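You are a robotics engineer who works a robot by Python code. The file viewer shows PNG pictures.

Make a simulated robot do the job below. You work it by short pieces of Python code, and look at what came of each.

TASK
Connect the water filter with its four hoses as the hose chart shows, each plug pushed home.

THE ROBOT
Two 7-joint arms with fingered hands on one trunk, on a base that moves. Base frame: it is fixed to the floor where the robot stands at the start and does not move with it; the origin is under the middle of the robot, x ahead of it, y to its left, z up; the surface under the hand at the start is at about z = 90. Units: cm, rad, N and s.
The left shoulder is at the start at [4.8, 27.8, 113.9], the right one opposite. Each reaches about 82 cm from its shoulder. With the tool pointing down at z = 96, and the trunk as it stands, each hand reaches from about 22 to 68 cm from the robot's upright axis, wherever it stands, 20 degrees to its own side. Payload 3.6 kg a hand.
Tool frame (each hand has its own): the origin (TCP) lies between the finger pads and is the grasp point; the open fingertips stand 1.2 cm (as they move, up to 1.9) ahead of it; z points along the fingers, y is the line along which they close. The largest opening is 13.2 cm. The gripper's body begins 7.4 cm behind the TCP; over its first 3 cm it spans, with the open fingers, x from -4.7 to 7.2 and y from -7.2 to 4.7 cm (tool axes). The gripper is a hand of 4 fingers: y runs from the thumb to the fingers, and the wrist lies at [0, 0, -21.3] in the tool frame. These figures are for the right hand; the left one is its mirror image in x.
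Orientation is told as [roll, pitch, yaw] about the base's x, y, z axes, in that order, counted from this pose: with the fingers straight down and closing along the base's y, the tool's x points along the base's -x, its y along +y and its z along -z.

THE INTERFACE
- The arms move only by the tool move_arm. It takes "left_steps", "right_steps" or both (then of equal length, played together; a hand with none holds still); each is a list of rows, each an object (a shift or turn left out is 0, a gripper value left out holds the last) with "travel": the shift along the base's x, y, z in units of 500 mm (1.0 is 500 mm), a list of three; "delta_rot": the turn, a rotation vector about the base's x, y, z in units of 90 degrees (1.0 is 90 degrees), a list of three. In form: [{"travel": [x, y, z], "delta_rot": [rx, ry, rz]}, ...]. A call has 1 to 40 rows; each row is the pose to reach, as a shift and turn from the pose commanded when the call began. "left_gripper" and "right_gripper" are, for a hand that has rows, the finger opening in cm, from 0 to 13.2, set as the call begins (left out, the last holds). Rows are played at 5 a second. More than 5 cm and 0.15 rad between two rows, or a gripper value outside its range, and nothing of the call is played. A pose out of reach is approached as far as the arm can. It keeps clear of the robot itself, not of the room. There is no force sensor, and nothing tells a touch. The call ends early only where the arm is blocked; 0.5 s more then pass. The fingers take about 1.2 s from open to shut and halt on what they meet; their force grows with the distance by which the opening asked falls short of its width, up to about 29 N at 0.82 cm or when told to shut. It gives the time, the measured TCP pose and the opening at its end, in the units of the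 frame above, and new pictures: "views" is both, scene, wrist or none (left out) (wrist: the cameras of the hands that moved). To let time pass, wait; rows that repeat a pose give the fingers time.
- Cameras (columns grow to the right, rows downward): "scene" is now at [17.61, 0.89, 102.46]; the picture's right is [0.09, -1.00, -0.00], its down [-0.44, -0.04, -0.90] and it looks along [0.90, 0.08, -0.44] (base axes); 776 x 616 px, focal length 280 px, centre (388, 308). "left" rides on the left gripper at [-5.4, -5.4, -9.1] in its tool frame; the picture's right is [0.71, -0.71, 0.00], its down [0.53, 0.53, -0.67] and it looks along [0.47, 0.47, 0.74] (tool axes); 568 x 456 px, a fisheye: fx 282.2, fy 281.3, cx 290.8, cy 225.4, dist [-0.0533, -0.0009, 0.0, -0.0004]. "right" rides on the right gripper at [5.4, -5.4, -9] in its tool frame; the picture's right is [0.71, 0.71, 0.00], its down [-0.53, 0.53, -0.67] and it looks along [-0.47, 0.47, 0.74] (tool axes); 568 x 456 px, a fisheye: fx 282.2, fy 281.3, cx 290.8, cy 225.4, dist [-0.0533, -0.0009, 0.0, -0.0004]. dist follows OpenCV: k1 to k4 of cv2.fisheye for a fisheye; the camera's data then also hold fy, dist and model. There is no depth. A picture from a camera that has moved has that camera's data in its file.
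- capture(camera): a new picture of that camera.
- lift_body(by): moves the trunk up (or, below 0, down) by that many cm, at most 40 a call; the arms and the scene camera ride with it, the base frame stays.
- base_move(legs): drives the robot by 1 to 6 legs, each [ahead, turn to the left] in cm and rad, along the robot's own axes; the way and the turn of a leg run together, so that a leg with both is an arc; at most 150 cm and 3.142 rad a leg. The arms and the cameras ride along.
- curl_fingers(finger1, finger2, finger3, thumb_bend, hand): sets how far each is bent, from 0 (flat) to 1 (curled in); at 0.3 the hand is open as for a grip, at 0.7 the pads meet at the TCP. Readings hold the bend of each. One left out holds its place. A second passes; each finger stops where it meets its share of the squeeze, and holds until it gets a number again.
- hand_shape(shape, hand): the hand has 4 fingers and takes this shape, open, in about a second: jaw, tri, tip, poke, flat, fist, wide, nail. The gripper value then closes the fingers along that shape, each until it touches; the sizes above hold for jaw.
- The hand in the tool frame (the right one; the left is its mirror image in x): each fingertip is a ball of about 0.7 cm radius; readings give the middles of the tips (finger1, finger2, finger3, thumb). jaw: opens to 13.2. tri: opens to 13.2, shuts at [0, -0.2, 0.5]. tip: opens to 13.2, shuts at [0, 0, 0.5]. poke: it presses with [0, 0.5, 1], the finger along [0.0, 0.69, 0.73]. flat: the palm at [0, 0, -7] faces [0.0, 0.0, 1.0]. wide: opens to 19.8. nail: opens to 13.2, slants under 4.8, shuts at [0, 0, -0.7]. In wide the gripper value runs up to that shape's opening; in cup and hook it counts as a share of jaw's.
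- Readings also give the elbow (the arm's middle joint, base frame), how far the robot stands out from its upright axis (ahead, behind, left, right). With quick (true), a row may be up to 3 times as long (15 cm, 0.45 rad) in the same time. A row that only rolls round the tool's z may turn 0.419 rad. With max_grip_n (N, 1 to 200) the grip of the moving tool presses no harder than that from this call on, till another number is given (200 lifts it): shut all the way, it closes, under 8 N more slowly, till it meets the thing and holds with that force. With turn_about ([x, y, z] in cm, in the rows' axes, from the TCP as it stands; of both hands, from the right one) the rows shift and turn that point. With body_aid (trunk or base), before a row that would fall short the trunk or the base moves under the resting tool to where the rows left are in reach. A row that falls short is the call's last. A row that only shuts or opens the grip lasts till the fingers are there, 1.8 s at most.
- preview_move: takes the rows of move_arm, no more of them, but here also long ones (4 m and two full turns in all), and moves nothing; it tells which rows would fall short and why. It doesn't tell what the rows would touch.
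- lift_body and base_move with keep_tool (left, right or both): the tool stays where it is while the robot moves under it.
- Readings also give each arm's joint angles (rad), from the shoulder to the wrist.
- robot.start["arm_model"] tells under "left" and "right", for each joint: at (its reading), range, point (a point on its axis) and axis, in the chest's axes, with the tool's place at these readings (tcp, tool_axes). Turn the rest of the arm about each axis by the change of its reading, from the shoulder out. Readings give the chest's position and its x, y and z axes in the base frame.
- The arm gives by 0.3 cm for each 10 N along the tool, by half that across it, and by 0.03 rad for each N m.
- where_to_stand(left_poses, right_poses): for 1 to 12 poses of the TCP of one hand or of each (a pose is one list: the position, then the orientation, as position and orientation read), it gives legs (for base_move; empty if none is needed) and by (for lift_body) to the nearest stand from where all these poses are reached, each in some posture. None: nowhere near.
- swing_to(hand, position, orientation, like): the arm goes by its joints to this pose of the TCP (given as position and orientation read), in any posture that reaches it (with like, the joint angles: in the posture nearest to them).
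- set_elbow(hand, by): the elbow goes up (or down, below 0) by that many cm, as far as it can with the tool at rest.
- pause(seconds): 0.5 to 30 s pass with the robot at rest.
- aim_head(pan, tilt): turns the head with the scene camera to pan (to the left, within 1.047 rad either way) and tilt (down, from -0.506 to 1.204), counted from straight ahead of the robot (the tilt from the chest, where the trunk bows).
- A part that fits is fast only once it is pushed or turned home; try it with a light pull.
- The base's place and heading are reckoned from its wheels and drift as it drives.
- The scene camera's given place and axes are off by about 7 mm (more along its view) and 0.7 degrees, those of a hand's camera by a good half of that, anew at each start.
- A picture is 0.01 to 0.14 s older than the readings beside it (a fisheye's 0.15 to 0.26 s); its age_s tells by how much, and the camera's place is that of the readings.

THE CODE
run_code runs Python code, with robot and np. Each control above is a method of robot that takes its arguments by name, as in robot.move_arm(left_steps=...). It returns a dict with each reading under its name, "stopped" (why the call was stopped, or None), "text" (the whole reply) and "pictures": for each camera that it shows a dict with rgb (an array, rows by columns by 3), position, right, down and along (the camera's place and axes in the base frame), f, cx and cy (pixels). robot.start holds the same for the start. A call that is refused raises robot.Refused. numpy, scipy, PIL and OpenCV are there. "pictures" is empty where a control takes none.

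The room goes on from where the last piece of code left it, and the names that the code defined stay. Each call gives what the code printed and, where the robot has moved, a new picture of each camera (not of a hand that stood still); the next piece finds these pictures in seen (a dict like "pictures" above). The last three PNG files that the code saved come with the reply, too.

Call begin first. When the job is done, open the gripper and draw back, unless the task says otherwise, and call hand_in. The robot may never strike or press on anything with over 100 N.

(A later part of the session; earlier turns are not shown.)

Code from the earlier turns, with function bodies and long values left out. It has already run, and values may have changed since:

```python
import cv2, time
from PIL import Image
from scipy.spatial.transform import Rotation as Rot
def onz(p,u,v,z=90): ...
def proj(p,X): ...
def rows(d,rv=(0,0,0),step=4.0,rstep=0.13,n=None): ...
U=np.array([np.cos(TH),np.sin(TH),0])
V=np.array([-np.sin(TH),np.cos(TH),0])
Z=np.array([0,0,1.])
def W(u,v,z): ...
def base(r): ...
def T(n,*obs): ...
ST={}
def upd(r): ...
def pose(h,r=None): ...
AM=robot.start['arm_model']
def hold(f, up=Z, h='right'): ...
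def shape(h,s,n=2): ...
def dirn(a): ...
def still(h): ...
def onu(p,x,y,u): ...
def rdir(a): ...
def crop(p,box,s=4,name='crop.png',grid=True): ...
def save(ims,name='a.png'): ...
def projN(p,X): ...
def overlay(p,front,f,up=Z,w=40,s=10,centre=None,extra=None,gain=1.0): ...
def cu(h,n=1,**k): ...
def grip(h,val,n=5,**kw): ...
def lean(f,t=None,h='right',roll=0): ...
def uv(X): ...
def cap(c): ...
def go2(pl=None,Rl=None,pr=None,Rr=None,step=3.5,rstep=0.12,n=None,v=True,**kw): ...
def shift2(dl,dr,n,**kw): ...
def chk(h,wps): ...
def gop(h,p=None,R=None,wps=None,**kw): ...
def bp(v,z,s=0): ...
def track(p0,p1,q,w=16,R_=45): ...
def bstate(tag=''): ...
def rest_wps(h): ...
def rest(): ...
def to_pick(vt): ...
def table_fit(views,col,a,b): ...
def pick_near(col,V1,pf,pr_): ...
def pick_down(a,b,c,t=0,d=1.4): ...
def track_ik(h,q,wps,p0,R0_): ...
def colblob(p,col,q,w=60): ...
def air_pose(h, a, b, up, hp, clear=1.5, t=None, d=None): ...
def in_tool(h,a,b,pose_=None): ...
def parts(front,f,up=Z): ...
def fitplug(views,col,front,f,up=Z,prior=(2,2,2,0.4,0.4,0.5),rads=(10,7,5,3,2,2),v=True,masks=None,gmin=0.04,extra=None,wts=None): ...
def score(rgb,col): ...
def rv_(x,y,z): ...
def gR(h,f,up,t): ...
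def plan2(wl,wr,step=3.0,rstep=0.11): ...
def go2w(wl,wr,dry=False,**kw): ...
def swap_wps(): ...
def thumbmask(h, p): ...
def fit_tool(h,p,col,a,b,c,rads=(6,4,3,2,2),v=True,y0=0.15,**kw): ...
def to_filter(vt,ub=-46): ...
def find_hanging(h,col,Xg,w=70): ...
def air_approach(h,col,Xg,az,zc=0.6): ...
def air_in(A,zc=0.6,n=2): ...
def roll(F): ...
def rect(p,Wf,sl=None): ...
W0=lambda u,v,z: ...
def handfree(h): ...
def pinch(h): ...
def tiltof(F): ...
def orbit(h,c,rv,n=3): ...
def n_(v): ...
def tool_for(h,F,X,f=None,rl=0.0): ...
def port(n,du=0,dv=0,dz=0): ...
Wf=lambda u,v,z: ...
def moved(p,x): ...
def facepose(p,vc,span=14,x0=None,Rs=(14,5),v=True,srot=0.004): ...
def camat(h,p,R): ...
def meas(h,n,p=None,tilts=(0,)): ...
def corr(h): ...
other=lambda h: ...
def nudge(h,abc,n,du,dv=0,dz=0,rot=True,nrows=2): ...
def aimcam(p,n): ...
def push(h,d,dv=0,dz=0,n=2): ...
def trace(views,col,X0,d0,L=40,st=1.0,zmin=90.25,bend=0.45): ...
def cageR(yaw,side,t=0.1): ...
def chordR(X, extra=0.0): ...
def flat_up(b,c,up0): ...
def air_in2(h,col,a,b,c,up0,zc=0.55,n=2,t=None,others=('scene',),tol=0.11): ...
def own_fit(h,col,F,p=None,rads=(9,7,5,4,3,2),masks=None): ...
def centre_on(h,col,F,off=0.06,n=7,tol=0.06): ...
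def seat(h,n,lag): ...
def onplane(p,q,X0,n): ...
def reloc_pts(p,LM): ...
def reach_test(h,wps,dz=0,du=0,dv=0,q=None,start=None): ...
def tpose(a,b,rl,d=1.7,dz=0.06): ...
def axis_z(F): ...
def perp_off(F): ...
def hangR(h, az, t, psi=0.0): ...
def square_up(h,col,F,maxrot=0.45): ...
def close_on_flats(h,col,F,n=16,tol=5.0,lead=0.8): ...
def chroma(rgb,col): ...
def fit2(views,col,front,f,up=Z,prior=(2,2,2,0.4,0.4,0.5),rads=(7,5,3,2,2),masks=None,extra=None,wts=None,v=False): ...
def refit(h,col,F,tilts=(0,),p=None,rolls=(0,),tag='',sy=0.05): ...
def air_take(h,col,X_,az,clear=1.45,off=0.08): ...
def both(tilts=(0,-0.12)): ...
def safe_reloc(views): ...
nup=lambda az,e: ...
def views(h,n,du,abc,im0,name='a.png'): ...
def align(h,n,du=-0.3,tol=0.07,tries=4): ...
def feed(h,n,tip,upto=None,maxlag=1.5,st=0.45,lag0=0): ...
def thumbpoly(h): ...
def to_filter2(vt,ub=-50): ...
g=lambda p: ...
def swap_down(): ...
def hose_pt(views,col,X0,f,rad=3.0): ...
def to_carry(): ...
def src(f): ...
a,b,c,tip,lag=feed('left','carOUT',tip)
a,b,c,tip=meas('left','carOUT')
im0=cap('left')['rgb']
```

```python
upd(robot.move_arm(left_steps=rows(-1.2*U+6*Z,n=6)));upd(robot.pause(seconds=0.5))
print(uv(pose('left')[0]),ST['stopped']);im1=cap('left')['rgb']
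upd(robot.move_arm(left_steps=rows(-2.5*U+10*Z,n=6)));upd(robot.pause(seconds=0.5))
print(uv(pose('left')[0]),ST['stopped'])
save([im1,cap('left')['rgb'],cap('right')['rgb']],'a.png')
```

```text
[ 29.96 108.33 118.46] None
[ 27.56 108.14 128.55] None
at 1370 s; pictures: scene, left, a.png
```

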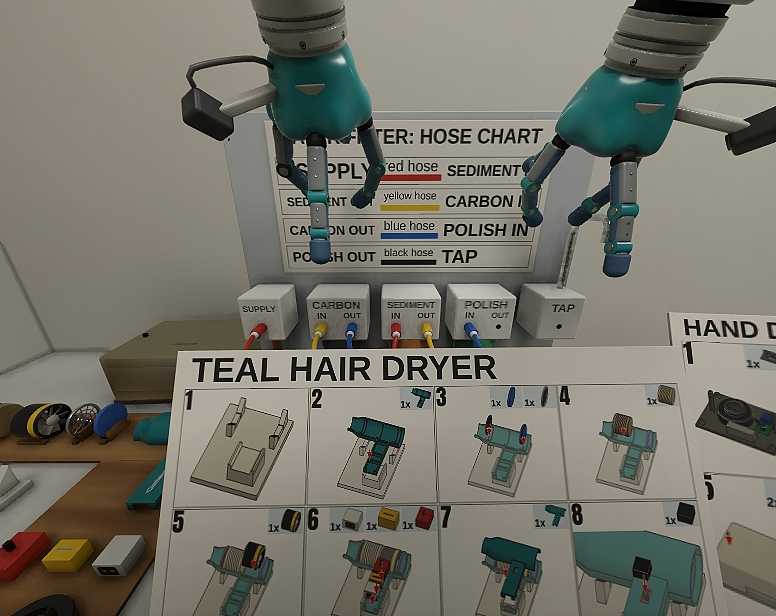

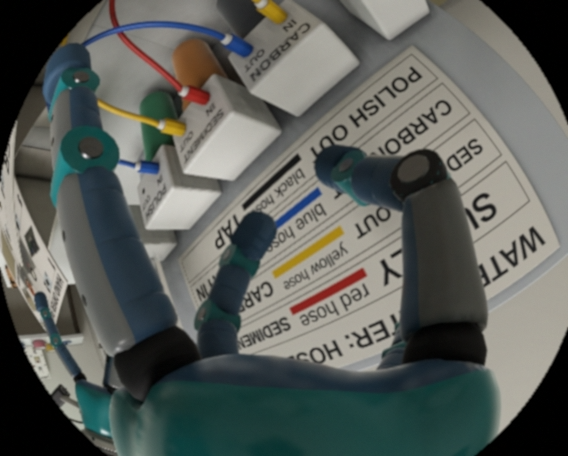

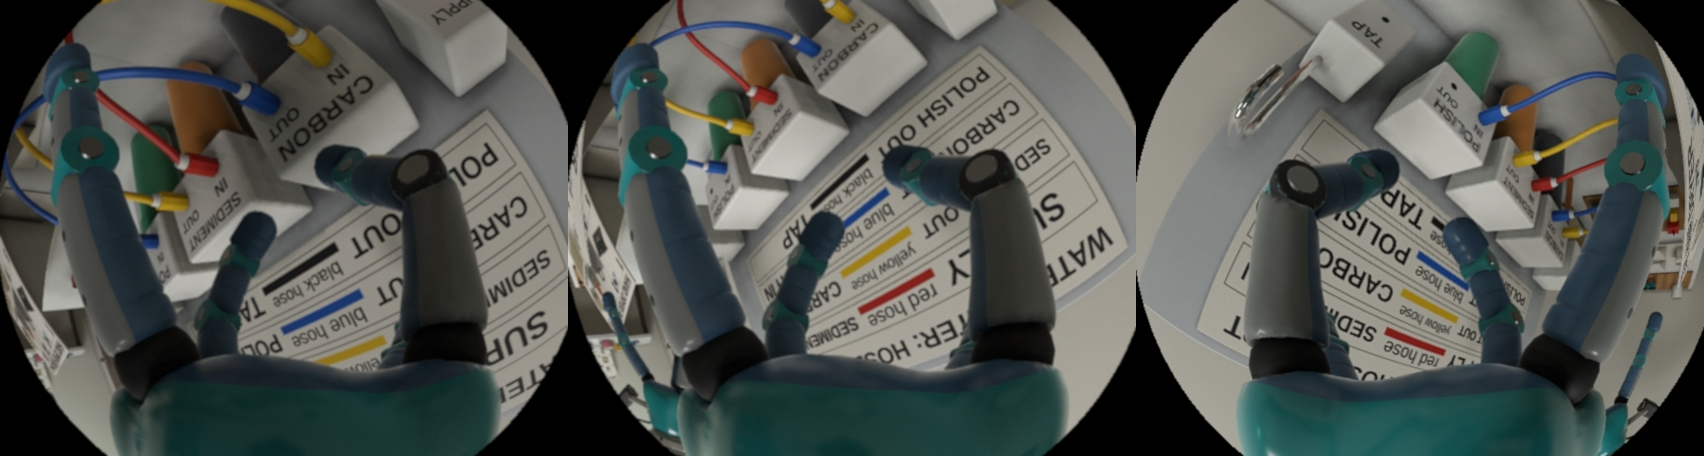

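```python
import types
fs=[(k,v) for k,v in list(globals().items()) if isinstance(v,types.FunctionType) and v.__code__.co_filename.startswith('code')]
print([(k,v.__code__.co_filename) for k,v in fs])
```

```text
[('ray', 'code2'), ('onz', 'code2'), ('proj', 'code2'), ('tri', 'code2'), ('crop', 'code28'), ('uv', 'code48'), ('rows', 'code3'), ('brief', 'code5'), ('W', 'code6'), ('base', 'code8'), ('T', 'code12'), ('shot', 'code13'), ('upd', 'code14'), ('pose', 'code14'), ('eul', 'code14'), ('chest', 'code14'), ('fk', 'code14'), ('ik', 'code14'), ('hold', 'code14'), ('plan', 'code14'), ('show', 'code14'), ('go', 'code17'), ('pv', 'code14'), ('shape', 'code14'), ('cap', 'code49'), ('dirn', 'code15'), ('upv', 'code15'), ('still', 'code15'), ('sheet', 'code16'), ('camR', 'code18'), ('handmask', 'code18'), ('g', 'code185'), ('find', 'code18'), ('blob', 'code19'), ('onu', 'code19'), ('projv', 'code19'), ('BA', 'code19'), ('fix', 'code20'), ('rel', 'code20'), ('rdir', 'code20'), ('drive', 'code20'), ('margin', 'code23'), ('sols', 'code23'), ('chat', 'code23'), ('around', 'code28'), ('width', 'code27'), ('save', 'code28'), ('curl', 'code28'), ('grip_pose', 'code31'), ('prep', 'code31'), ('f', 'code36'), ('frame', 'code32'), ('ring', 'code32'), ('parts', 'code66'), ('projN', 'code32'), ('hull', 'code32'), ('overlay', 'code32'), ('ball', 'code35'), ('tcam', 'code35'), ('tips', 'code36'), ('cu', 'code36'), ('grip', 'code36'), ('score', 'code69'), ('unpack', 'code37'), ('fitplug', 'code66'), ('roll', 'code82'), ('lean', 'code46'), ('swing', 'code46'), ('setframe', 'code48'), ('Wn', 'code48'), ('reloc', 'code48'), ('res', 'code49'), ('onboard', 'code49'), ('go2', 'code50'), ('shift2', 'code50'), ('chk', 'code52'), ('gop', 'code52'), ('bp', 'code52'), ('track', 'code54'), ('bstate', 'code54'),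 ('rest_wps', 'code56'), ('rest', 'code58'), ('to_pick', 'code58'), ('table_fit', 'code60'), ('pick_near', 'code60'), ('pick_down', 'code60'), ('track_ik', 'code62'), ('colblob', 'code63'), ('hose_pt', 'code189'), ('air_pose', 'code64'), ('in_tool', 'code65'), ('rv_', 'code71'), ('gR', 'code71'), ('plan2', 'code71'), ('go2w', 'code71'), ('swap_wps', 'code71'), ('thumbmask', 'code73'), ('fit_tool', 'code73'), ('to_filter', 'code74'), ('find_hanging', 'code80'), ('air_approach', 'code80'), ('air_in', 'code80'), ('rect', 'code86'), ('W0', 'code86'), ('handfree', 'code86'), ('pinch', 'code96'), ('tiltof', 'code96'), ('orbit', 'code97'), ('n_', 'code98'), ('tool_for', 'code101'), ('port', 'code101'), ('Wf', 'code102'), ('moved', 'code102'), ('facepose', 'code102'), ('camat', 'code103'), ('meas', 'code103'), ('corr', 'code104'), ('other', 'code105'), ('aimcam', 'code106'), ('views', 'code167'), ('nudge', 'code105'), ('push', 'code106'), ('trace', 'code113'), ('cageR', 'code116'), ('chordR', 'code117'), ('flat_up', 'code121'), ('air_in2', 'code122'), ('own_fit', 'code123'), ('centre_on', 'code123'), ('feed', 'code174'), ('seat', 'code128'), ('onplane', 'code131'), ('reloc_pts', 'code135'), ('reach_test', 'code135'), ('tpose', 'code144'), ('axis_z', 'code145'), ('perp_off', 'code145'), ('hangR', 'code148'), ('air_take', 'code163'), ('square_up', 'code153'), ('close_on_flats', 'code154'), ('score_old', 'code69'), ('to_carry', 'code191'), ('both', 'code165'), ('safe_reloc', 'code165'), ('nup', 'code166'), ('align', 'code168'), ('thumbpoly', 'code180'), ('src', 'code196'), ('to_filter2', 'code184'), ('swap_down', 'code187'), ('hose_pt_old', 'code64')]
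at 1370 s; pictures: none, as the robot has not moved
```

```python
upd(robot.move_arm(left_steps=rows([0,0,0],n=2),right_steps=rows([0,0,0],n=2),left_gripper=4,right_gripper=4))
TILT=np.radians(35);rest();TILT=np.radians(40)
for k,v_ in ST.items(): print(k,v_)
for h in ('right',): print(AM[h])
```

```text
left uvz [ 20.85 128.25 139.91] rpy [-0.    0.62  3.13] q [ 2.15  1.41 -1.64  2.13  1.62 -1.27 -0.4 ] elb [ -6.86 152.74 156.96] stop None
right uvz [ 21.17  76.57 140.14] rpy [ 0.01 -0.61 -0.01] q [ 2.11  1.41 -1.59  2.1   1.62 -1.3  -0.41] elb [ -6.81  52.17 155.84] stop None
stopped None
clock 1373.8
left_position [91.36, 86.83, 139.91]
left_orientation [-0.002, 0.617, 2.82]
left_opening 3.97
left_shape tip
left_bend [0.05, 0.58, 0.06, 0.58]
left_fingertips [[-9.6, 0.04, -1.01], [0.03, 2.71, 0.53], [9.59, -0.07, -0.96], [-0.04, -2.6, 0.52]]
left_joint angles [2.154, 1.407, -1.641, 2.126, 1.618, -1.274, -0.401]
left_elbow [72.55, 118.68, 156.96]
right_position [75.72, 37.57, 140.14]
right_orientation [0.007, -0.608, -0.32]
right_opening 4.02
right_shape tip
right_bend [0.06, 0.58, 0.09, 0.58]
right_fingertips [[9.66, 0.0, -1.0], [0.01, 2.73, 0.53], [-9.2, -0.05, -0.56], [0.02, -2.69, 0.45]]
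right_joint angles [2.11, 1.407, -1.588, 2.105, 1.625, -1.3, -0.415]
right_elbow [41.58, 22.99, 155.84]
trunk travel left (down, up) [-64.8, 2.8]
robot x, y, heading [40.0, 76.51, -0.317]
stands out [54.0, 26.1, 57.3, 57.4]
chest position [40.26, 76.54, 137.03]
chest axes [[0.9505, -0.3106, -0.0012], [0.3106, 0.9505, 0.0001], [0.0011, -0.0004, 1.0]]
head pan, tilt [0.0, 0.351]
right joints allow a turn about the tool's z of [3.316, -2.618]
right hand out of reach, approached as far as the arm can row 6 (row 6: joint 4 at its end (1 is at the shoulder); short by 0.8 cm and 0.017 rad)
left joints allow a turn about the tool's z of [2.618, -3.316]
left hand out of reach, approached as far as the arm can row 6 (row 6: joint 4, 6 at its end (1 is at the shoulder); short by 2.4 cm and 0.052 rad)
{'at': [1.78093, 0.94806, -1.13813, 1.63886, -1.22801, 1.8216, 2.71172], 'range': [[-1.15192, 2.96706], [-0.40143, 2.56563], [-2.56563, 2.56563], [0.03491, 2.51327], [-2.86234, 2.86234], [-2.00713, 2.00713], [-3.00197, 3.00197]], 'point': [[1.88, -21.46, 0.15], [3.85, -27.54, 2.47], [11.14, -32.48, 5.63], [29.47, -41.54, 13.85], [35.46, -34.79, 17.32], [43.18, -17.55, 22.49], [43.39, -17.55, 17.0]], 'axis': [[-0.0003, -0.9553, 0.2955], [0.2094, -0.289, -0.9341], [0.7794, -0.5275, 0.338], [-0.4377, -0.0726, 0.8962], [0.3941, 0.8804, 0.2639], [-0.9082, 0.417, -0.0348], [0.0385, 0.0004, -0.9993]], 'slides': [False, False, False, False, False, False, False], 'tcp': [44.0, -17.54, 1.22], 'tool_axes': [[-0.9993, 0.0004, -0.0385], [0.0004, 1.0, 0.0005], [0.0385, 0.0004, -0.9993]]}
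at 1374 s; pictures: scene, right, left
```

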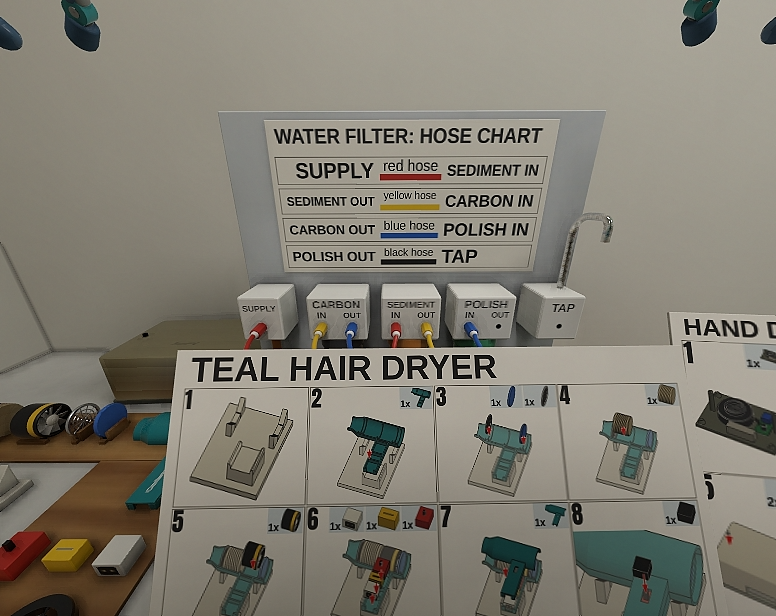

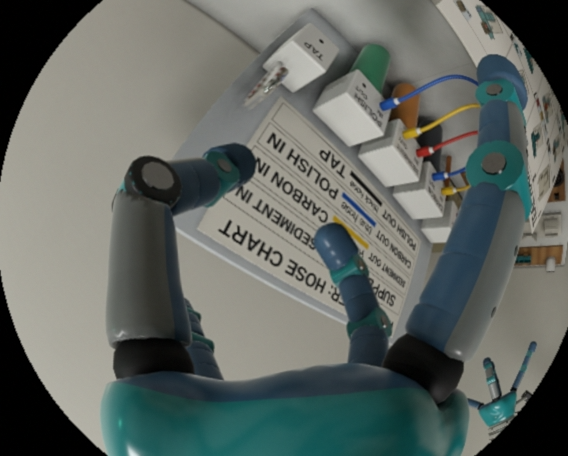

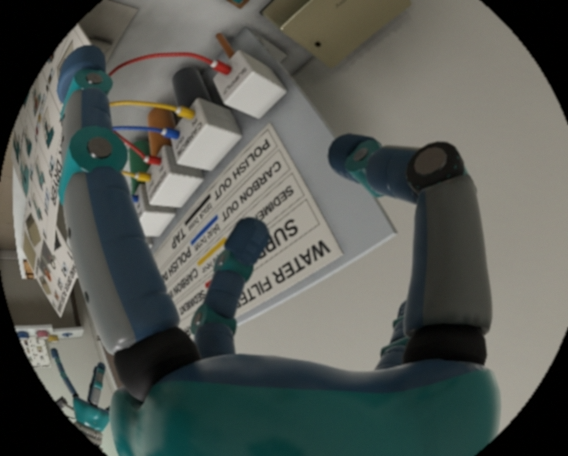

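```python
to_pick(-4)
upd(robot.aim_head(pan=-0.95,tilt=0.45))
s_=cap('scene');im=s_['rgb'].copy()
for X in[(23.5,71.9,116.5),(61.55,0.8,90),(32.7,90.2,110),(32.7,96.79,110),(32.7,112.65,110),(57.7,74.7,90.7),(41.3,70.5,142)]:
    q=proj(s_,W(*X));print(X,q);cv2.circle(im,tuple(q.round().astype(int)),1,(0,255,0),-1)
save([crop(im,(190,100,400,310),3,None),crop(im,(490,220,700,430),3,None)])
```

```text
base None [-33.03 102.75  -0.01]
base None [-26.13 103.66   1.73]
base None [-22.73  56.91   1.56]
base None [-22.95  -4.15   1.57]
(23.5, 71.9, 116.5) [263.62 219.32]
(61.55, 0.8, 90) [607.87 342.49]
(32.7, 90.2, 110) [260.42 232.39]
(32.7, 96.79, 110) [248.17 229.91]
(32.7, 112.65, 110) [222.37 224.71]
(57.7, 74.7, 90.7) [358.94 280.04]
(41.3, 70.5, 142) [315.05  95.1 ]
at 1389 s; pictures: scene, right, left, a.png
```

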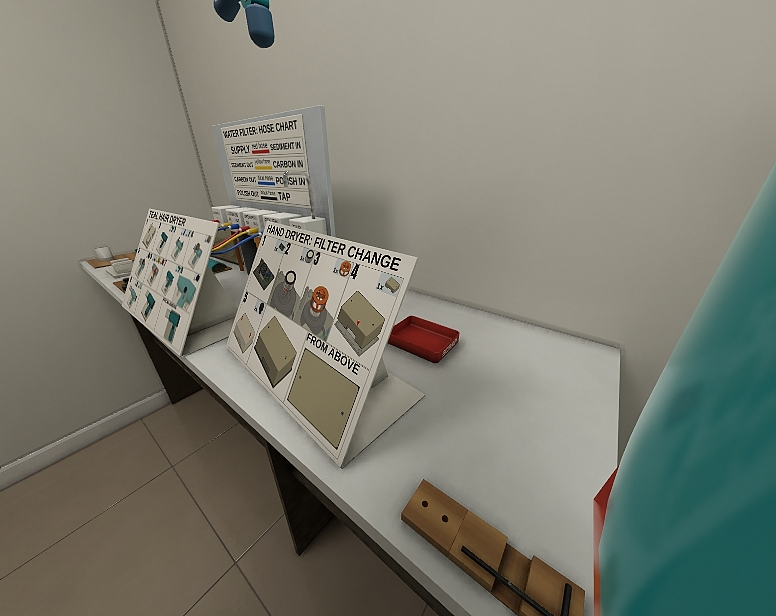

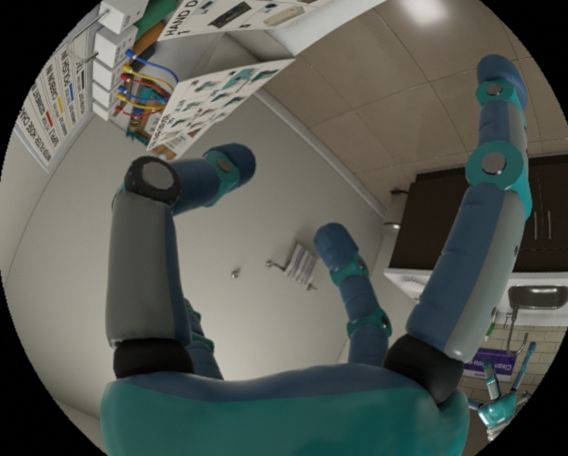

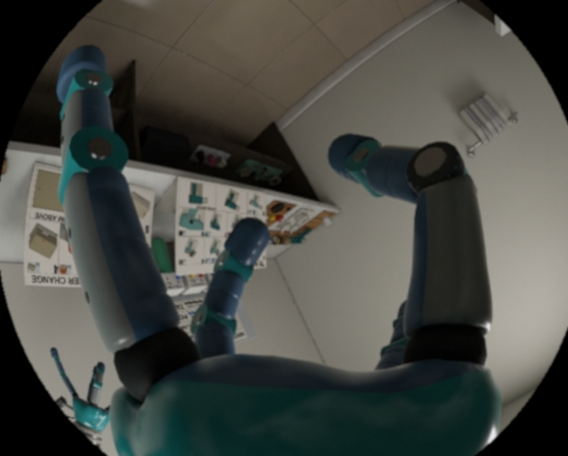

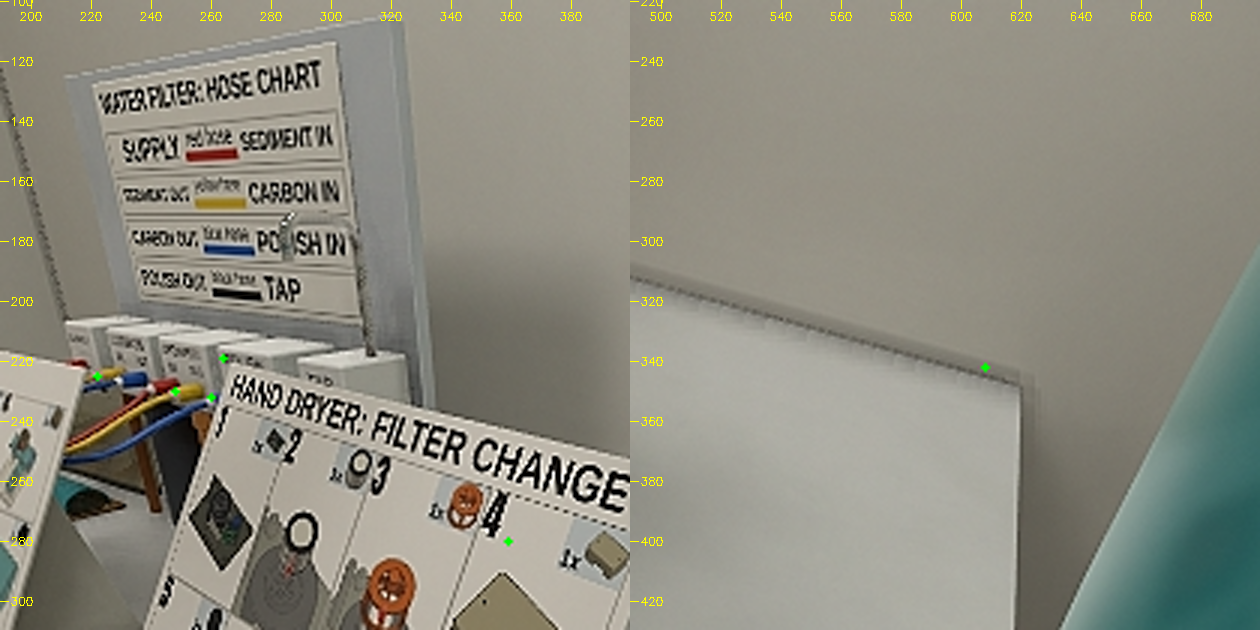

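```python
reloc_pts(s_,[((23.5,71.9,116.5),(265.8,221.3)),((61.55,0.8,90),(620,348.2)),((32.7,96.79,110),(251,230.3)),((32.7,112.65,110),(225,224.6))]);print(base(ST))
COL='black'
gop('right',wps=[(W(28,42,134),hold(dirn(1))),(W(47,42,120),hold(dirn(1.2)))])
V0=still('right');Image.fromarray(V0['rgb']).save('b.png')
print(proj(V0,W(57.7,74.7,90.7)))
```

```text
shift [-0.77 -1.74  0.   -0.01] res [ 0.2 -0.9 -0.2  0.2 -0.2  0.4  0.1  0.7]
(np.float64(-21.559255097815864), np.float64(-2.6207165783381363), np.float64(1.5815409644233673))
right uvz [ 47.16  41.77 120.  ] rpy [-0.  -0.   1.2] q [ 1.43  1.47 -1.77  0.82  2.04 -1.41 -1.62] elb [ 33.09  16.9  144.84] stop None
[169.1  221.27]
at 1393 s; pictures: scene, right, b.png
```

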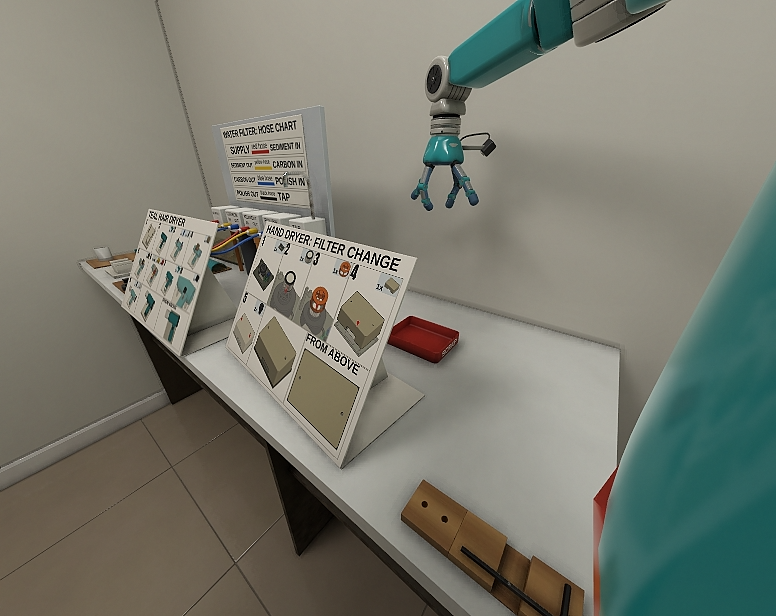

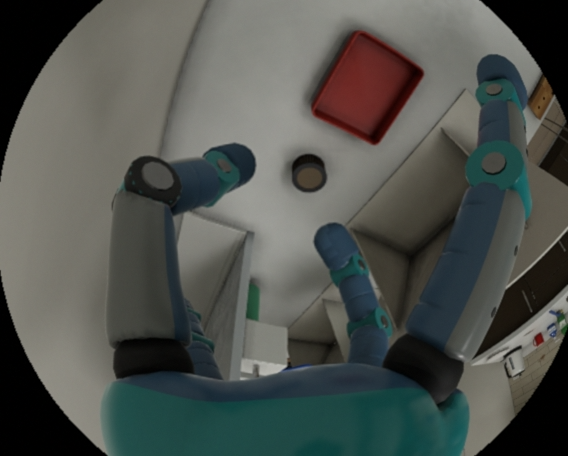

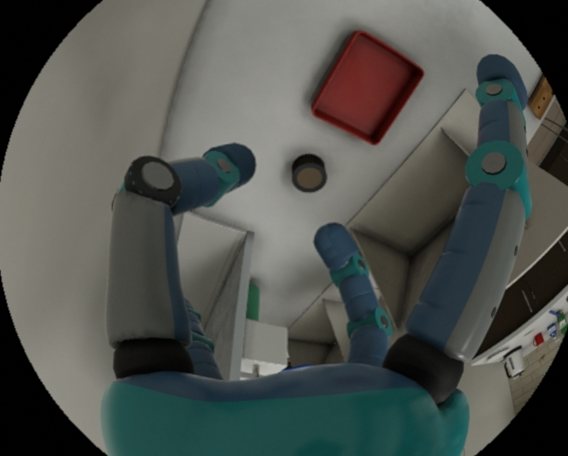

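```python
gop('right',wps=[(W(50,48,116),lean(dirn(0.8),0.45))]);V1=still('right')
gop('right',wps=[(W(48,50,110),lean(dirn(0.6),0.5))]);V2=still('right')
print(proj(V1,W(57.7,74.7,90.7)),proj(V2,W(57.7,74.7,90.7)))
save([crop(g(V1),(150,130,400,380),3,None),crop(g(V2),(150,130,400,380),3,None)])
```

```text
right uvz [ 49.92  48.3  115.93] rpy [-0.   -0.45  0.8 ] q [ 1.4   1.49 -1.87  1.06  1.78 -0.83 -0.92] elb [ 33.59  15.68 144.19] stop None
right uvz [ 48.07  49.86 110.06] rpy [ 0.01 -0.5   0.6 ] q [ 1.38  1.34 -2.02  1.05  1.65 -0.72 -0.48] elb [ 31.84  19.34 142.03] stop None
[296.12 165.73] [310.51 188.52]
at 1397 s; pictures: scene, right, a.png
```

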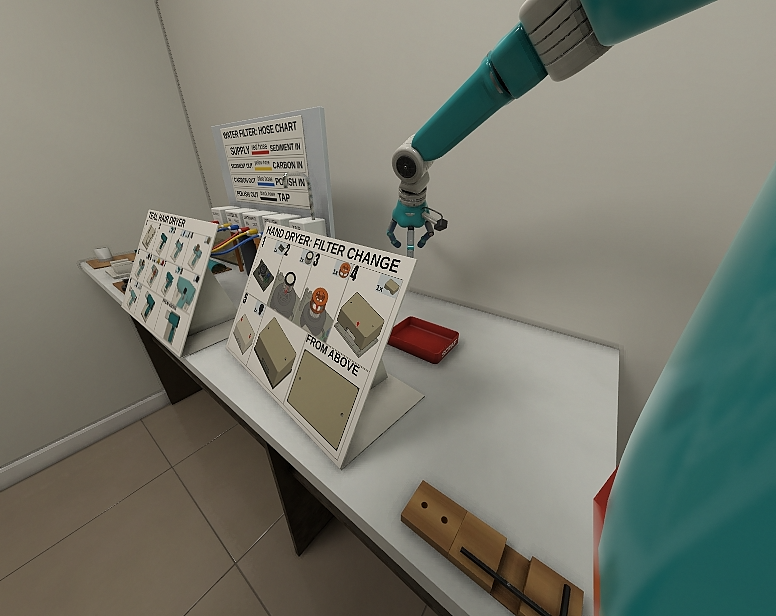

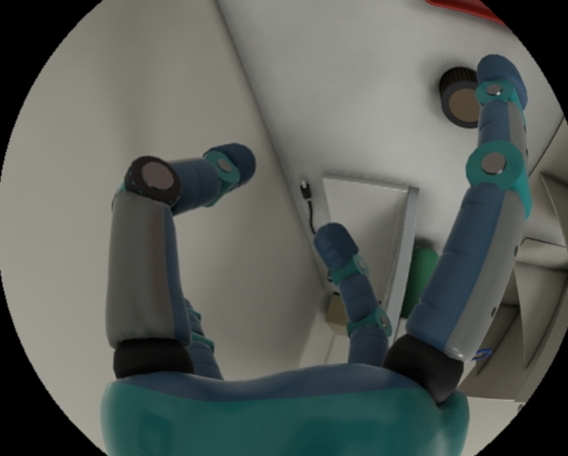

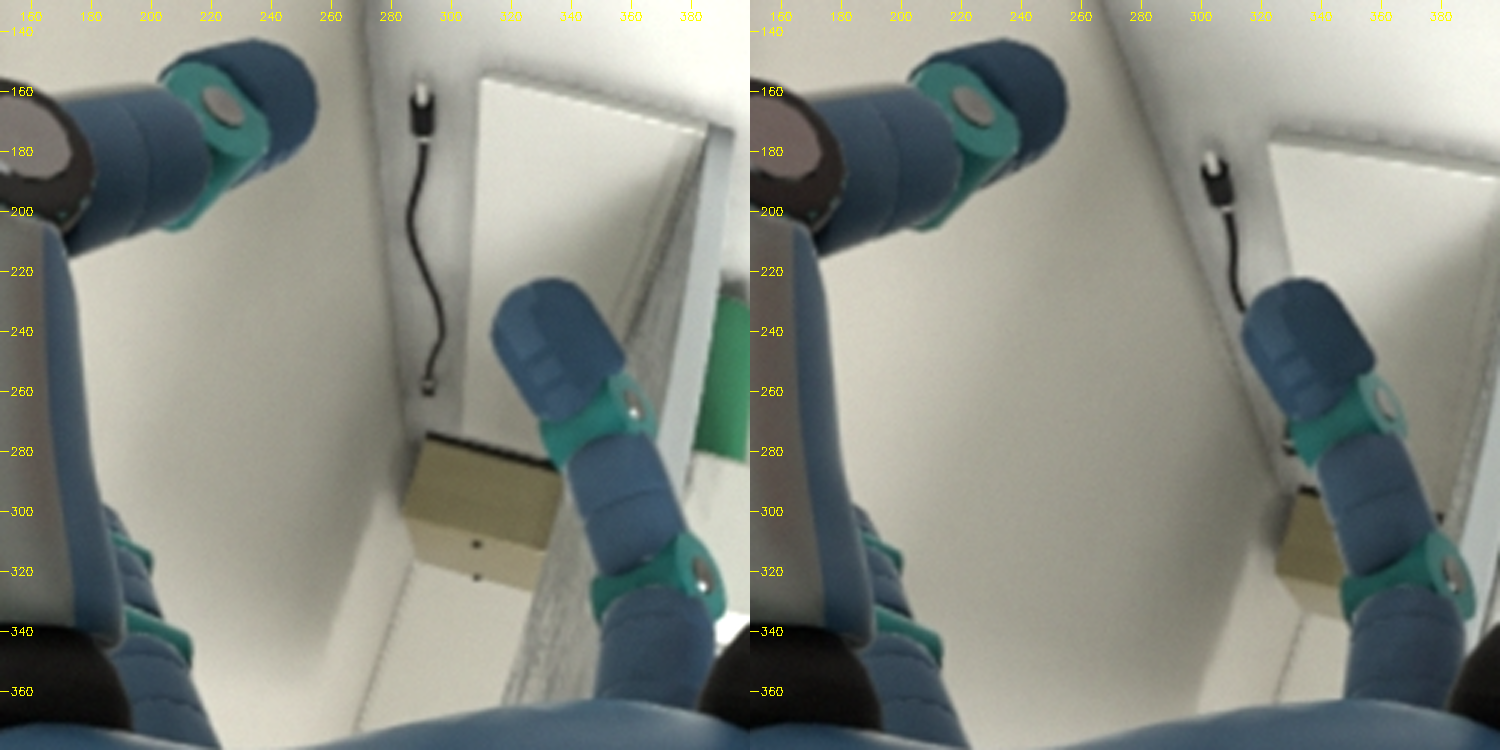

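```python
T('plate corner top',(V1,309.5,156),(V2,322.5,177.5))
T('plug front',(V1,290.3,163),(V2,304,187))
print('plate corner on z=91',uv(onz(V1,309.5,156,91)),uv(onz(V2,322.5,177.5,91)))
print('plate/panel',uv(onz(V1,385,173,91)),uv(onz(V1,394,174,90)),uv(onz(V1,386,171,90)))
print('plate edge far',uv(onz(V1,304,272,91)))
for q in[(271,140),(274,180),(278,220),(283,260)]: print('wall',uv(onz(V1,*q,90)))
for q in[(268,133),(285,180),(304,230)]: print('wall2',uv(onz(V2,*q,90)))
for q in[(290.3,163),(290.5,176),(288.5,190),(286,203),(291,222),(297,240),(293,253),(292,259)]: print('hose',uv(onz(V1,*q,90.5)))
a=onz(V2,304,187,90.72);b=a-onz(V2,308,198.5,90.72)
try:
    a,b,c=fitplug([V1,V2],COL,a,n_(b),Rot.from_rotvec(n_(b)*0.39).apply(Z),prior=(2,2,0.002,0.002,0.4,0.5),rads=(5,3,2,2));print(uv(a),b@U,b@V)
    save([overlay(H,a,b,c,centre=a-1.3*b,s=10,w=25,gain=1.3) for H in(V1,V2)])
except Exception as e: print(e)
s_=cap('scene')
for X in[(41.3,70.5,142),(41.3,70.5,114)]: print(proj(s_,W(*X)))
print(uv(onu(s_,321.5,106.5,41.3)),uv(onu(s_,330,234,41.3)))
```

```text
plate corner top [55.51 72.2  90.14] [0.03, 0.03]
plug front [58.63 74.12 90.94] [0.06, 0.06]
plate corner on z=91 [55.31 71.25 91.  ] [55.1  71.15 91.  ]
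plate/panel [42.95 70.97 91.  ] [41.33 71.69 90.  ] [42.75 71.51 90.  ]
plate edge far [ 55.61 124.21  91.  ]
wall [62.18 70.28 90.  ]
wall [62.51 81.11 90.  ]
wall [62.77 96.47 90.  ]
wall [ 62.92 121.41  90.  ]
wall2 [62.01 63.89 90.  ]
wall2 [62.25 74.26 90.  ]
wall2 [62.34 90.77 90.  ]
hose [58.8  74.54 90.5 ]
hose [58.88 78.12 90.5 ]
hose [59.43 82.61 90.5 ]
hose [60.17 87.45 90.5 ]
hose [59.29 94.93 90.5 ]
hose [ 57.93 103.44  90.5 ]
hose [ 59.22 112.48  90.5 ]
hose [ 59.65 117.21  90.5 ]
fit n [14 16] med 0.22 collar 0.00 dx [ 0.27  0.85 -0.    0.   -0.02  0.15]
[58.7  75.39 90.71] 0.00013682441594958867 -0.9999563859979967
[318.67  94.75]
[330.34 222.66]
[ 41.3   69.92 139.76] [ 41.3   71.06 110.91]
at 1397 s; pictures: a.png
```

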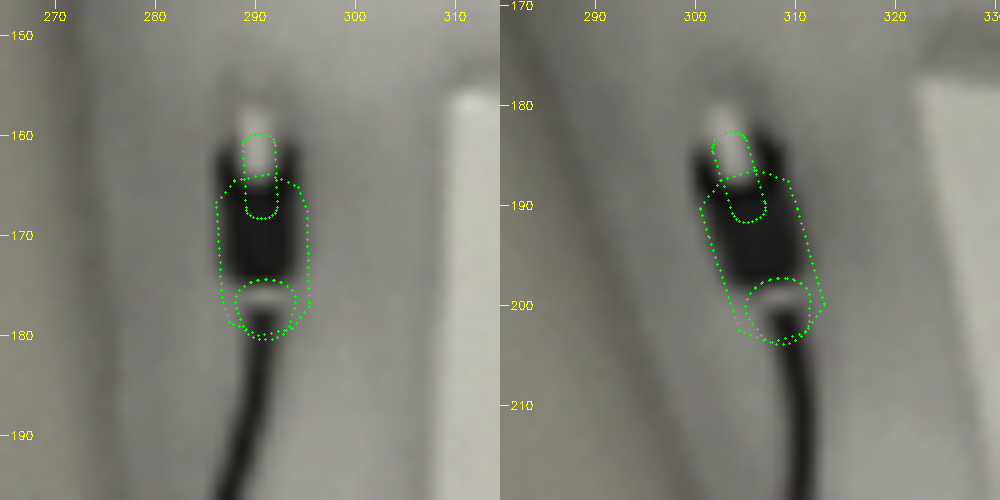

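```python
gop('right',wps=[(W(47,42,122),lean(dirn(0.8),0.3))],v=False)
upd(robot.aim_head(pan=0.2,tilt=0.1))
s_=cap('scene');C_=s_['position'];print(uv(C_))
az=0.2
Pq=C_+27*rdir(az)-6*Z
gop('left',wps=[(Pq,hold(rdir(az),h='left'))])
shape('left','jaw');ims=[];PH_=[]
for op in(3.0,1.2):
    grip('left',op,7);upd(robot.pause(seconds=0.5));s_=cap('scene');PH_.append((s_,pose('left'),np.array(ST['left_fingertips'])))
    t,R=pose('left');yy,zz=np.meshgrid(np.arange(12,-12,-0.04),np.arange(-26,3,0.04))
    X=t+yy[...,None]*R[:,1]*-1+zz[...,None]*R[:,2];q=projN(s_,X.reshape(-1,3)).reshape(*yy.shape,2).astype(np.float32)
    im=cv2.remap(s_['rgb'],q[...,0],q[...,1],cv2.INTER_CUBIC)
    for k in range(-10,11,2): cv2.line(im,(300+k*25,0),(300+k*25,724),(255,255,0) if k==0 else (150,150,0),1)
    for k in range(-24,3,2): cv2.line(im,(0,(26+k)*25),(599,(26+k)*25),(255,255,0) if k==0 else (150,150,0),1);cv2.putText(im,str(k),(2,(26+k)*25),0,0.45,(255,255,255),1)
    ims.append(im)
save(ims)
```

```text
[-24.09  16.62 131.  ]
left uvz [-29.56  43.08 125.12] rpy [-0.   -0.01 -1.36] q [ 1.91  0.66 -1.64  1.55  2.   -1.35 -0.2 ] elb [-54.59  29.59 151.6 ] stop None
grip 3.0 bend [0.61, 0.61, 0.61, 0.6] f2 [-0.04  2.12  0.48] th [-0.05 -2.21  0.5 ] dist 4.33 f1 [-2.09  0.06  0.52] f3 [2.16 0.01 0.49] open 3.11
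grip 1.2 bend [0.67, 0.66, 0.67, 0.66] f2 [0.02 1.3  0.44] th [ 0.04 -1.21  0.52] dist 2.51 f1 [-1.34  0.01  0.5 ] f3 [ 1.31 -0.03  0.5 ] open 1.28
at 1410 s; pictures: scene, right, left, a.png
```

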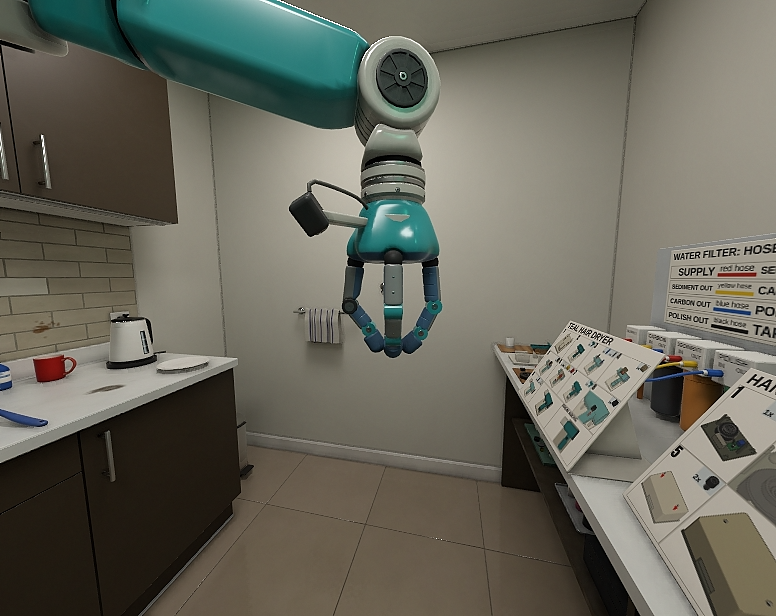

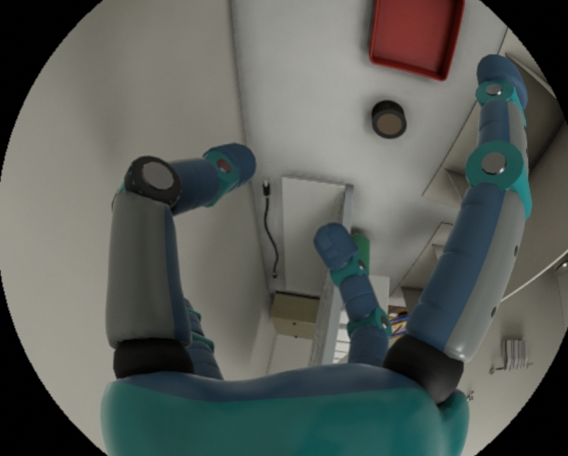

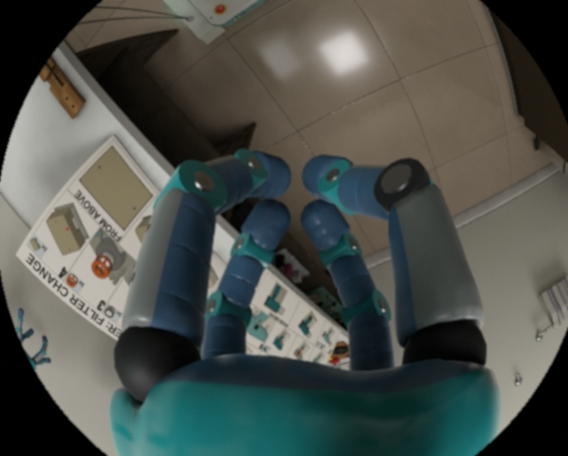

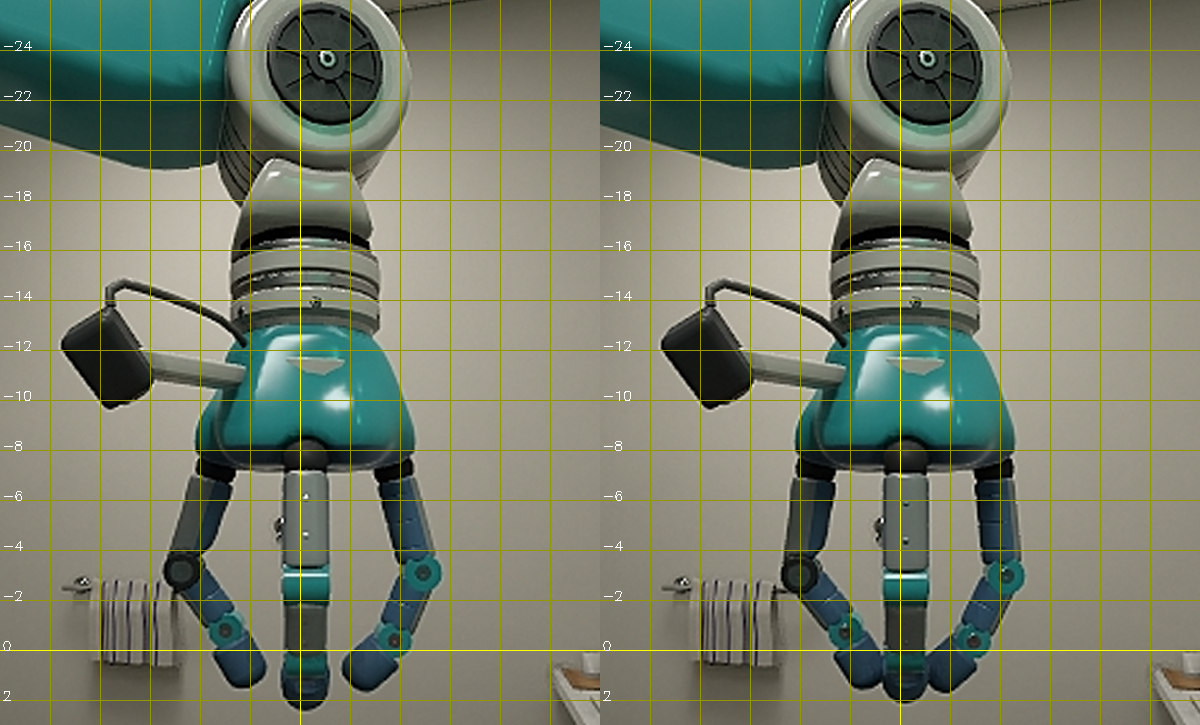

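```python
FD=np.array([[1,0,0],[0,1,0],[-1,0,0],[0,-1,0]],float)
def finger_pts(i,r):
    J=[(3.55,-7.4),(4.1+(r-1.27)*0.8,-3.15),(2.7+(r-1.27),-0.6),(r,0.5)];P=[]
    for (r0,z0),(r1,z1) in zip(J[:-1],J[1:]):
        for k in np.linspace(0,1,6): P.append(FD[i]*(r0+k*(r1-r0))+[0,0,z0+k*(z1-z0)])
    return np.array(P)
def hand_pts(rs):
    P=[finger_pts(i,r) for i,r in enumerate(rs)];Rr=[np.full(len(p),0.78) for p in P]
    an=np.arange(16)*np.pi/8;rr=3.4-0.5*abs(np.sin(2*an))
    P.append(np.c_[rr*np.cos(an),rr*np.sin(an),np.full(16,-8.3)]);Rr.append(np.full(16,1.0))
    P.append(np.array([[0,0,-13],[0,0,-16],[0,0,-21.3],[6.1,-6.1,-10.3]]));Rr.append(np.array([3.2,3.2,5.6,2.4]))
    return np.vstack(P),np.concatenate(Rr)
def boxd(Q,lo,hi):
    d=np.maximum(np.array(lo)-Q,Q-np.array(hi));return np.linalg.norm(np.maximum(d,0),axis=1)+np.minimum(d.max(1),0)
ENV=dict(wall=62.3,pu=55.5,pv=71.2)
def clear(Q,Rr):
    return dict(wall=(ENV['wall']-Q[:,0]-Rr).min(),table=(Q[:,2]-90-Rr).min(),plate=(boxd(Q,(42,ENV['pv'],80),(ENV['pu'],129,91))-Rr).min(),panel=(boxd(Q,(41,ENV['pv']-0.7,80),(43.2,129,141))-Rr).min())
def dragR(tilt,rl,psi):
    # in table axes (u,v,z): lower pair = finger2 (wall side) and finger3; camera on top
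    x=n_([1,1,0]);z=np.array([0,0,-1.]);R=np.c_[x,np.cross(z,x),z]
    return Rot.from_rotvec([0,0,-psi]).as_matrix()@Rot.from_rotvec([0,-rl,0]).as_matrix()@Rot.from_rotvec([tilt,0,0]).as_matrix()@R
PC=np.array([58.7,75.4,90.72])
for tl in(20,28,35):
  for rl in(8,12,16,20):
    for psi in(0,12):
        R=dragR(*np.radians([tl,rl,psi]))
        r2,r3=2.55,2.7;rc=2.0
        t2,t3=R@[0,rc,0.5],R@[-rc,0,0.5];t=PC-(t2+t3)/2
        P,Rr=hand_pts([1.25,r2,r3,1.25]);Q=P@R.T+t;t[2]-=clear(Q,Rr)['table']-0.05;Q=P@R.T+t
        cl=clear(Q,Rr);print(tl,rl,psi,{k:round(float(x),2) for k,x in cl.items()},'tip z closed',(t+t2)[2].round(2),(t+t3)[2].round(2),'upper',(t+R@[1.25,0,.5])[2].round(2),(t+R@[0,-1.25,.5])[2].round(2),'wrist',(t-21.3*R[:,2]).round(1))
```

```text
20 8 0 {'wall': -0.4, 'table': 0.05, 'plate': -0.34, 'panel': 7.04} tip z closed 91.46 91.07 upper 92.16 91.92 wrist [ 55.8  69.3 112. ]
20 8 12 {'wall': 0.11, 'table': 0.05, 'plate': -0.45, 'panel': 5.78} tip z closed 91.46 91.07 upper 92.16 91.92 wrist [ 54.6  70.  112. ]
20 12 0 {'wall': -0.17, 'table': 0.05, 'plate': -0.4, 'panel': 5.61} tip z closed 91.69 91.1 upper 92.35 91.98 wrist [ 54.3  69.3 111.9]
20 12 12 {'wall': 0.47, 'table': 0.05, 'plate': -0.49, 'panel': 4.36} tip z closed 91.69 91.1 upper 92.35 91.98 wrist [ 53.2  70.3 111.9]
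20 16 0 {'wall': 0.07, 'table': 0.05, 'plate': -0.45, 'panel': 4.2} tip z closed 91.91 91.13 upper 92.52 92.03 wrist [ 52.9  69.3 111.7]
20 16 12 {'wall': 0.68, 'table': 0.05, 'plate': -0.57, 'panel': 2.97} tip z closed 91.91 91.13 upper 92.52 92.03 wrist [ 51.8  70.6 111.7]
20 20 0 {'wall': 0.33, 'table': 0.05, 'plate': -0.47, 'panel': 2.82} tip z closed 92.13 91.16 upper 92.68 92.08 wrist [ 51.5  69.3 111.3]
20 20 12 {'wall': 0.77, 'table': 0.05, 'plate': -0.65, 'panel': 1.61} tip z closed 92.13 91.16 upper 92.68 92.08 wrist [ 50.4  70.9 111.3]
28 8 0 {'wall': -0.46, 'table': 0.05, 'plate': -0.45, 'panel': 7.77} tip z closed 91.52 91.13 upper 92.52 92.27 wrist [ 55.9  66.4 111. ]
28 8 12 {'wall': 0.3, 'table': 0.05, 'plate': -0.6, 'panel': 5.81} tip z closed 91.52 91.13 upper 92.52 92.27 wrist [ 54.1  67.2 111. ]
28 12 0 {'wall': -0.27, 'table': 0.05, 'plate': -0.47, 'panel': 6.47} tip z closed 91.75 91.16 upper 92.69 92.33 wrist [ 54.6  66.4 110.9]
28 12 12 {'wall': 0.56, 'table': 0.05, 'plate': -0.67, 'panel': 4.45} tip z closed 91.75 91.16 upper 92.69 92.33 wrist [ 52.8  67.5 110.9]
28 16 0 {'wall': -0.06, 'table': 0.05, 'plate': -0.46, 'panel': 5.21} tip z closed 91.97 91.19 upper 92.86 92.37 wrist [ 53.2  66.4 110.7]
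28 16 12 {'wall': 0.62, 'table': 0.05, 'plate': -0.75, 'panel': 3.11} tip z closed 91.97 91.19 upper 92.86 92.37 wrist [ 51.5  67.8 110.7]
28 20 0 {'wall': 0.16, 'table': 0.05, 'plate': -0.51, 'panel': 4.0} tip z closed 92.19 91.22 upper 93.02 92.41 wrist [ 51.9  66.4 110.4]
28 20 12 {'wall': 0.7, 'table': 0.05, 'plate': -0.74, 'panel': 1.8} tip z closed 92.19 91.22 upper 93.02 92.41 wrist [ 50.2  68.  110.4]
35 8 0 {'wall': -0.53, 'table': 0.05, 'plate': -0.48, 'panel': 8.82} tip z closed 91.57 91.18 upper 92.81 92.56 wrist [ 56.1  64.1 109.9]
35 8 12 {'wall': 0.36, 'table': 0.05, 'plate': -0.77, 'panel': 6.42} tip z closed 91.57 91.18 upper 92.81 92.56 wrist [ 53.8  64.8 109.9]
35 12 0 {'wall': -0.37, 'table': 0.05, 'plate': -0.53, 'panel': 7.69} tip z closed 91.8 91.21 upper 92.98 92.61 wrist [ 54.8  64.1 109.8]
35 12 12 {'wall': 0.52, 'table': 0.05, 'plate': -0.77, 'panel': 5.19} tip z closed 91.8 91.21 upper 92.98 92.61 wrist [ 52.5  65.1 109.8]
35 16 0 {'wall': -0.19, 'table': 0.05, 'plate': -0.59, 'panel': 6.6} tip z closed 92.02 91.24 upper 93.14 92.65 wrist [ 53.6  64.1 109.6]
35 16 12 {'wall': 0.57, 'table': 0.05, 'plate': -0.72, 'panel': 3.99} tip z closed 92.02 91.24 upper 93.14 92.65 wrist [ 51.3  65.4 109.6]
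35 20 0 {'wall': 0.0, 'table': 0.05, 'plate': -0.58, 'panel': 5.56} tip z closed 92.28 91.31 upper 93.33 92.73 wrist [ 52.3  64.1 109.3]
35 20 12 {'wall': 0.64, 'table': 0.05, 'plate': -0.7, 'panel': 2.84} tip z closed 92.28 91.31 upper 93.33 92.73 wrist [ 50.1  65.6 109.3]
at 1410 s; pictures: none, as the robot has not moved
```

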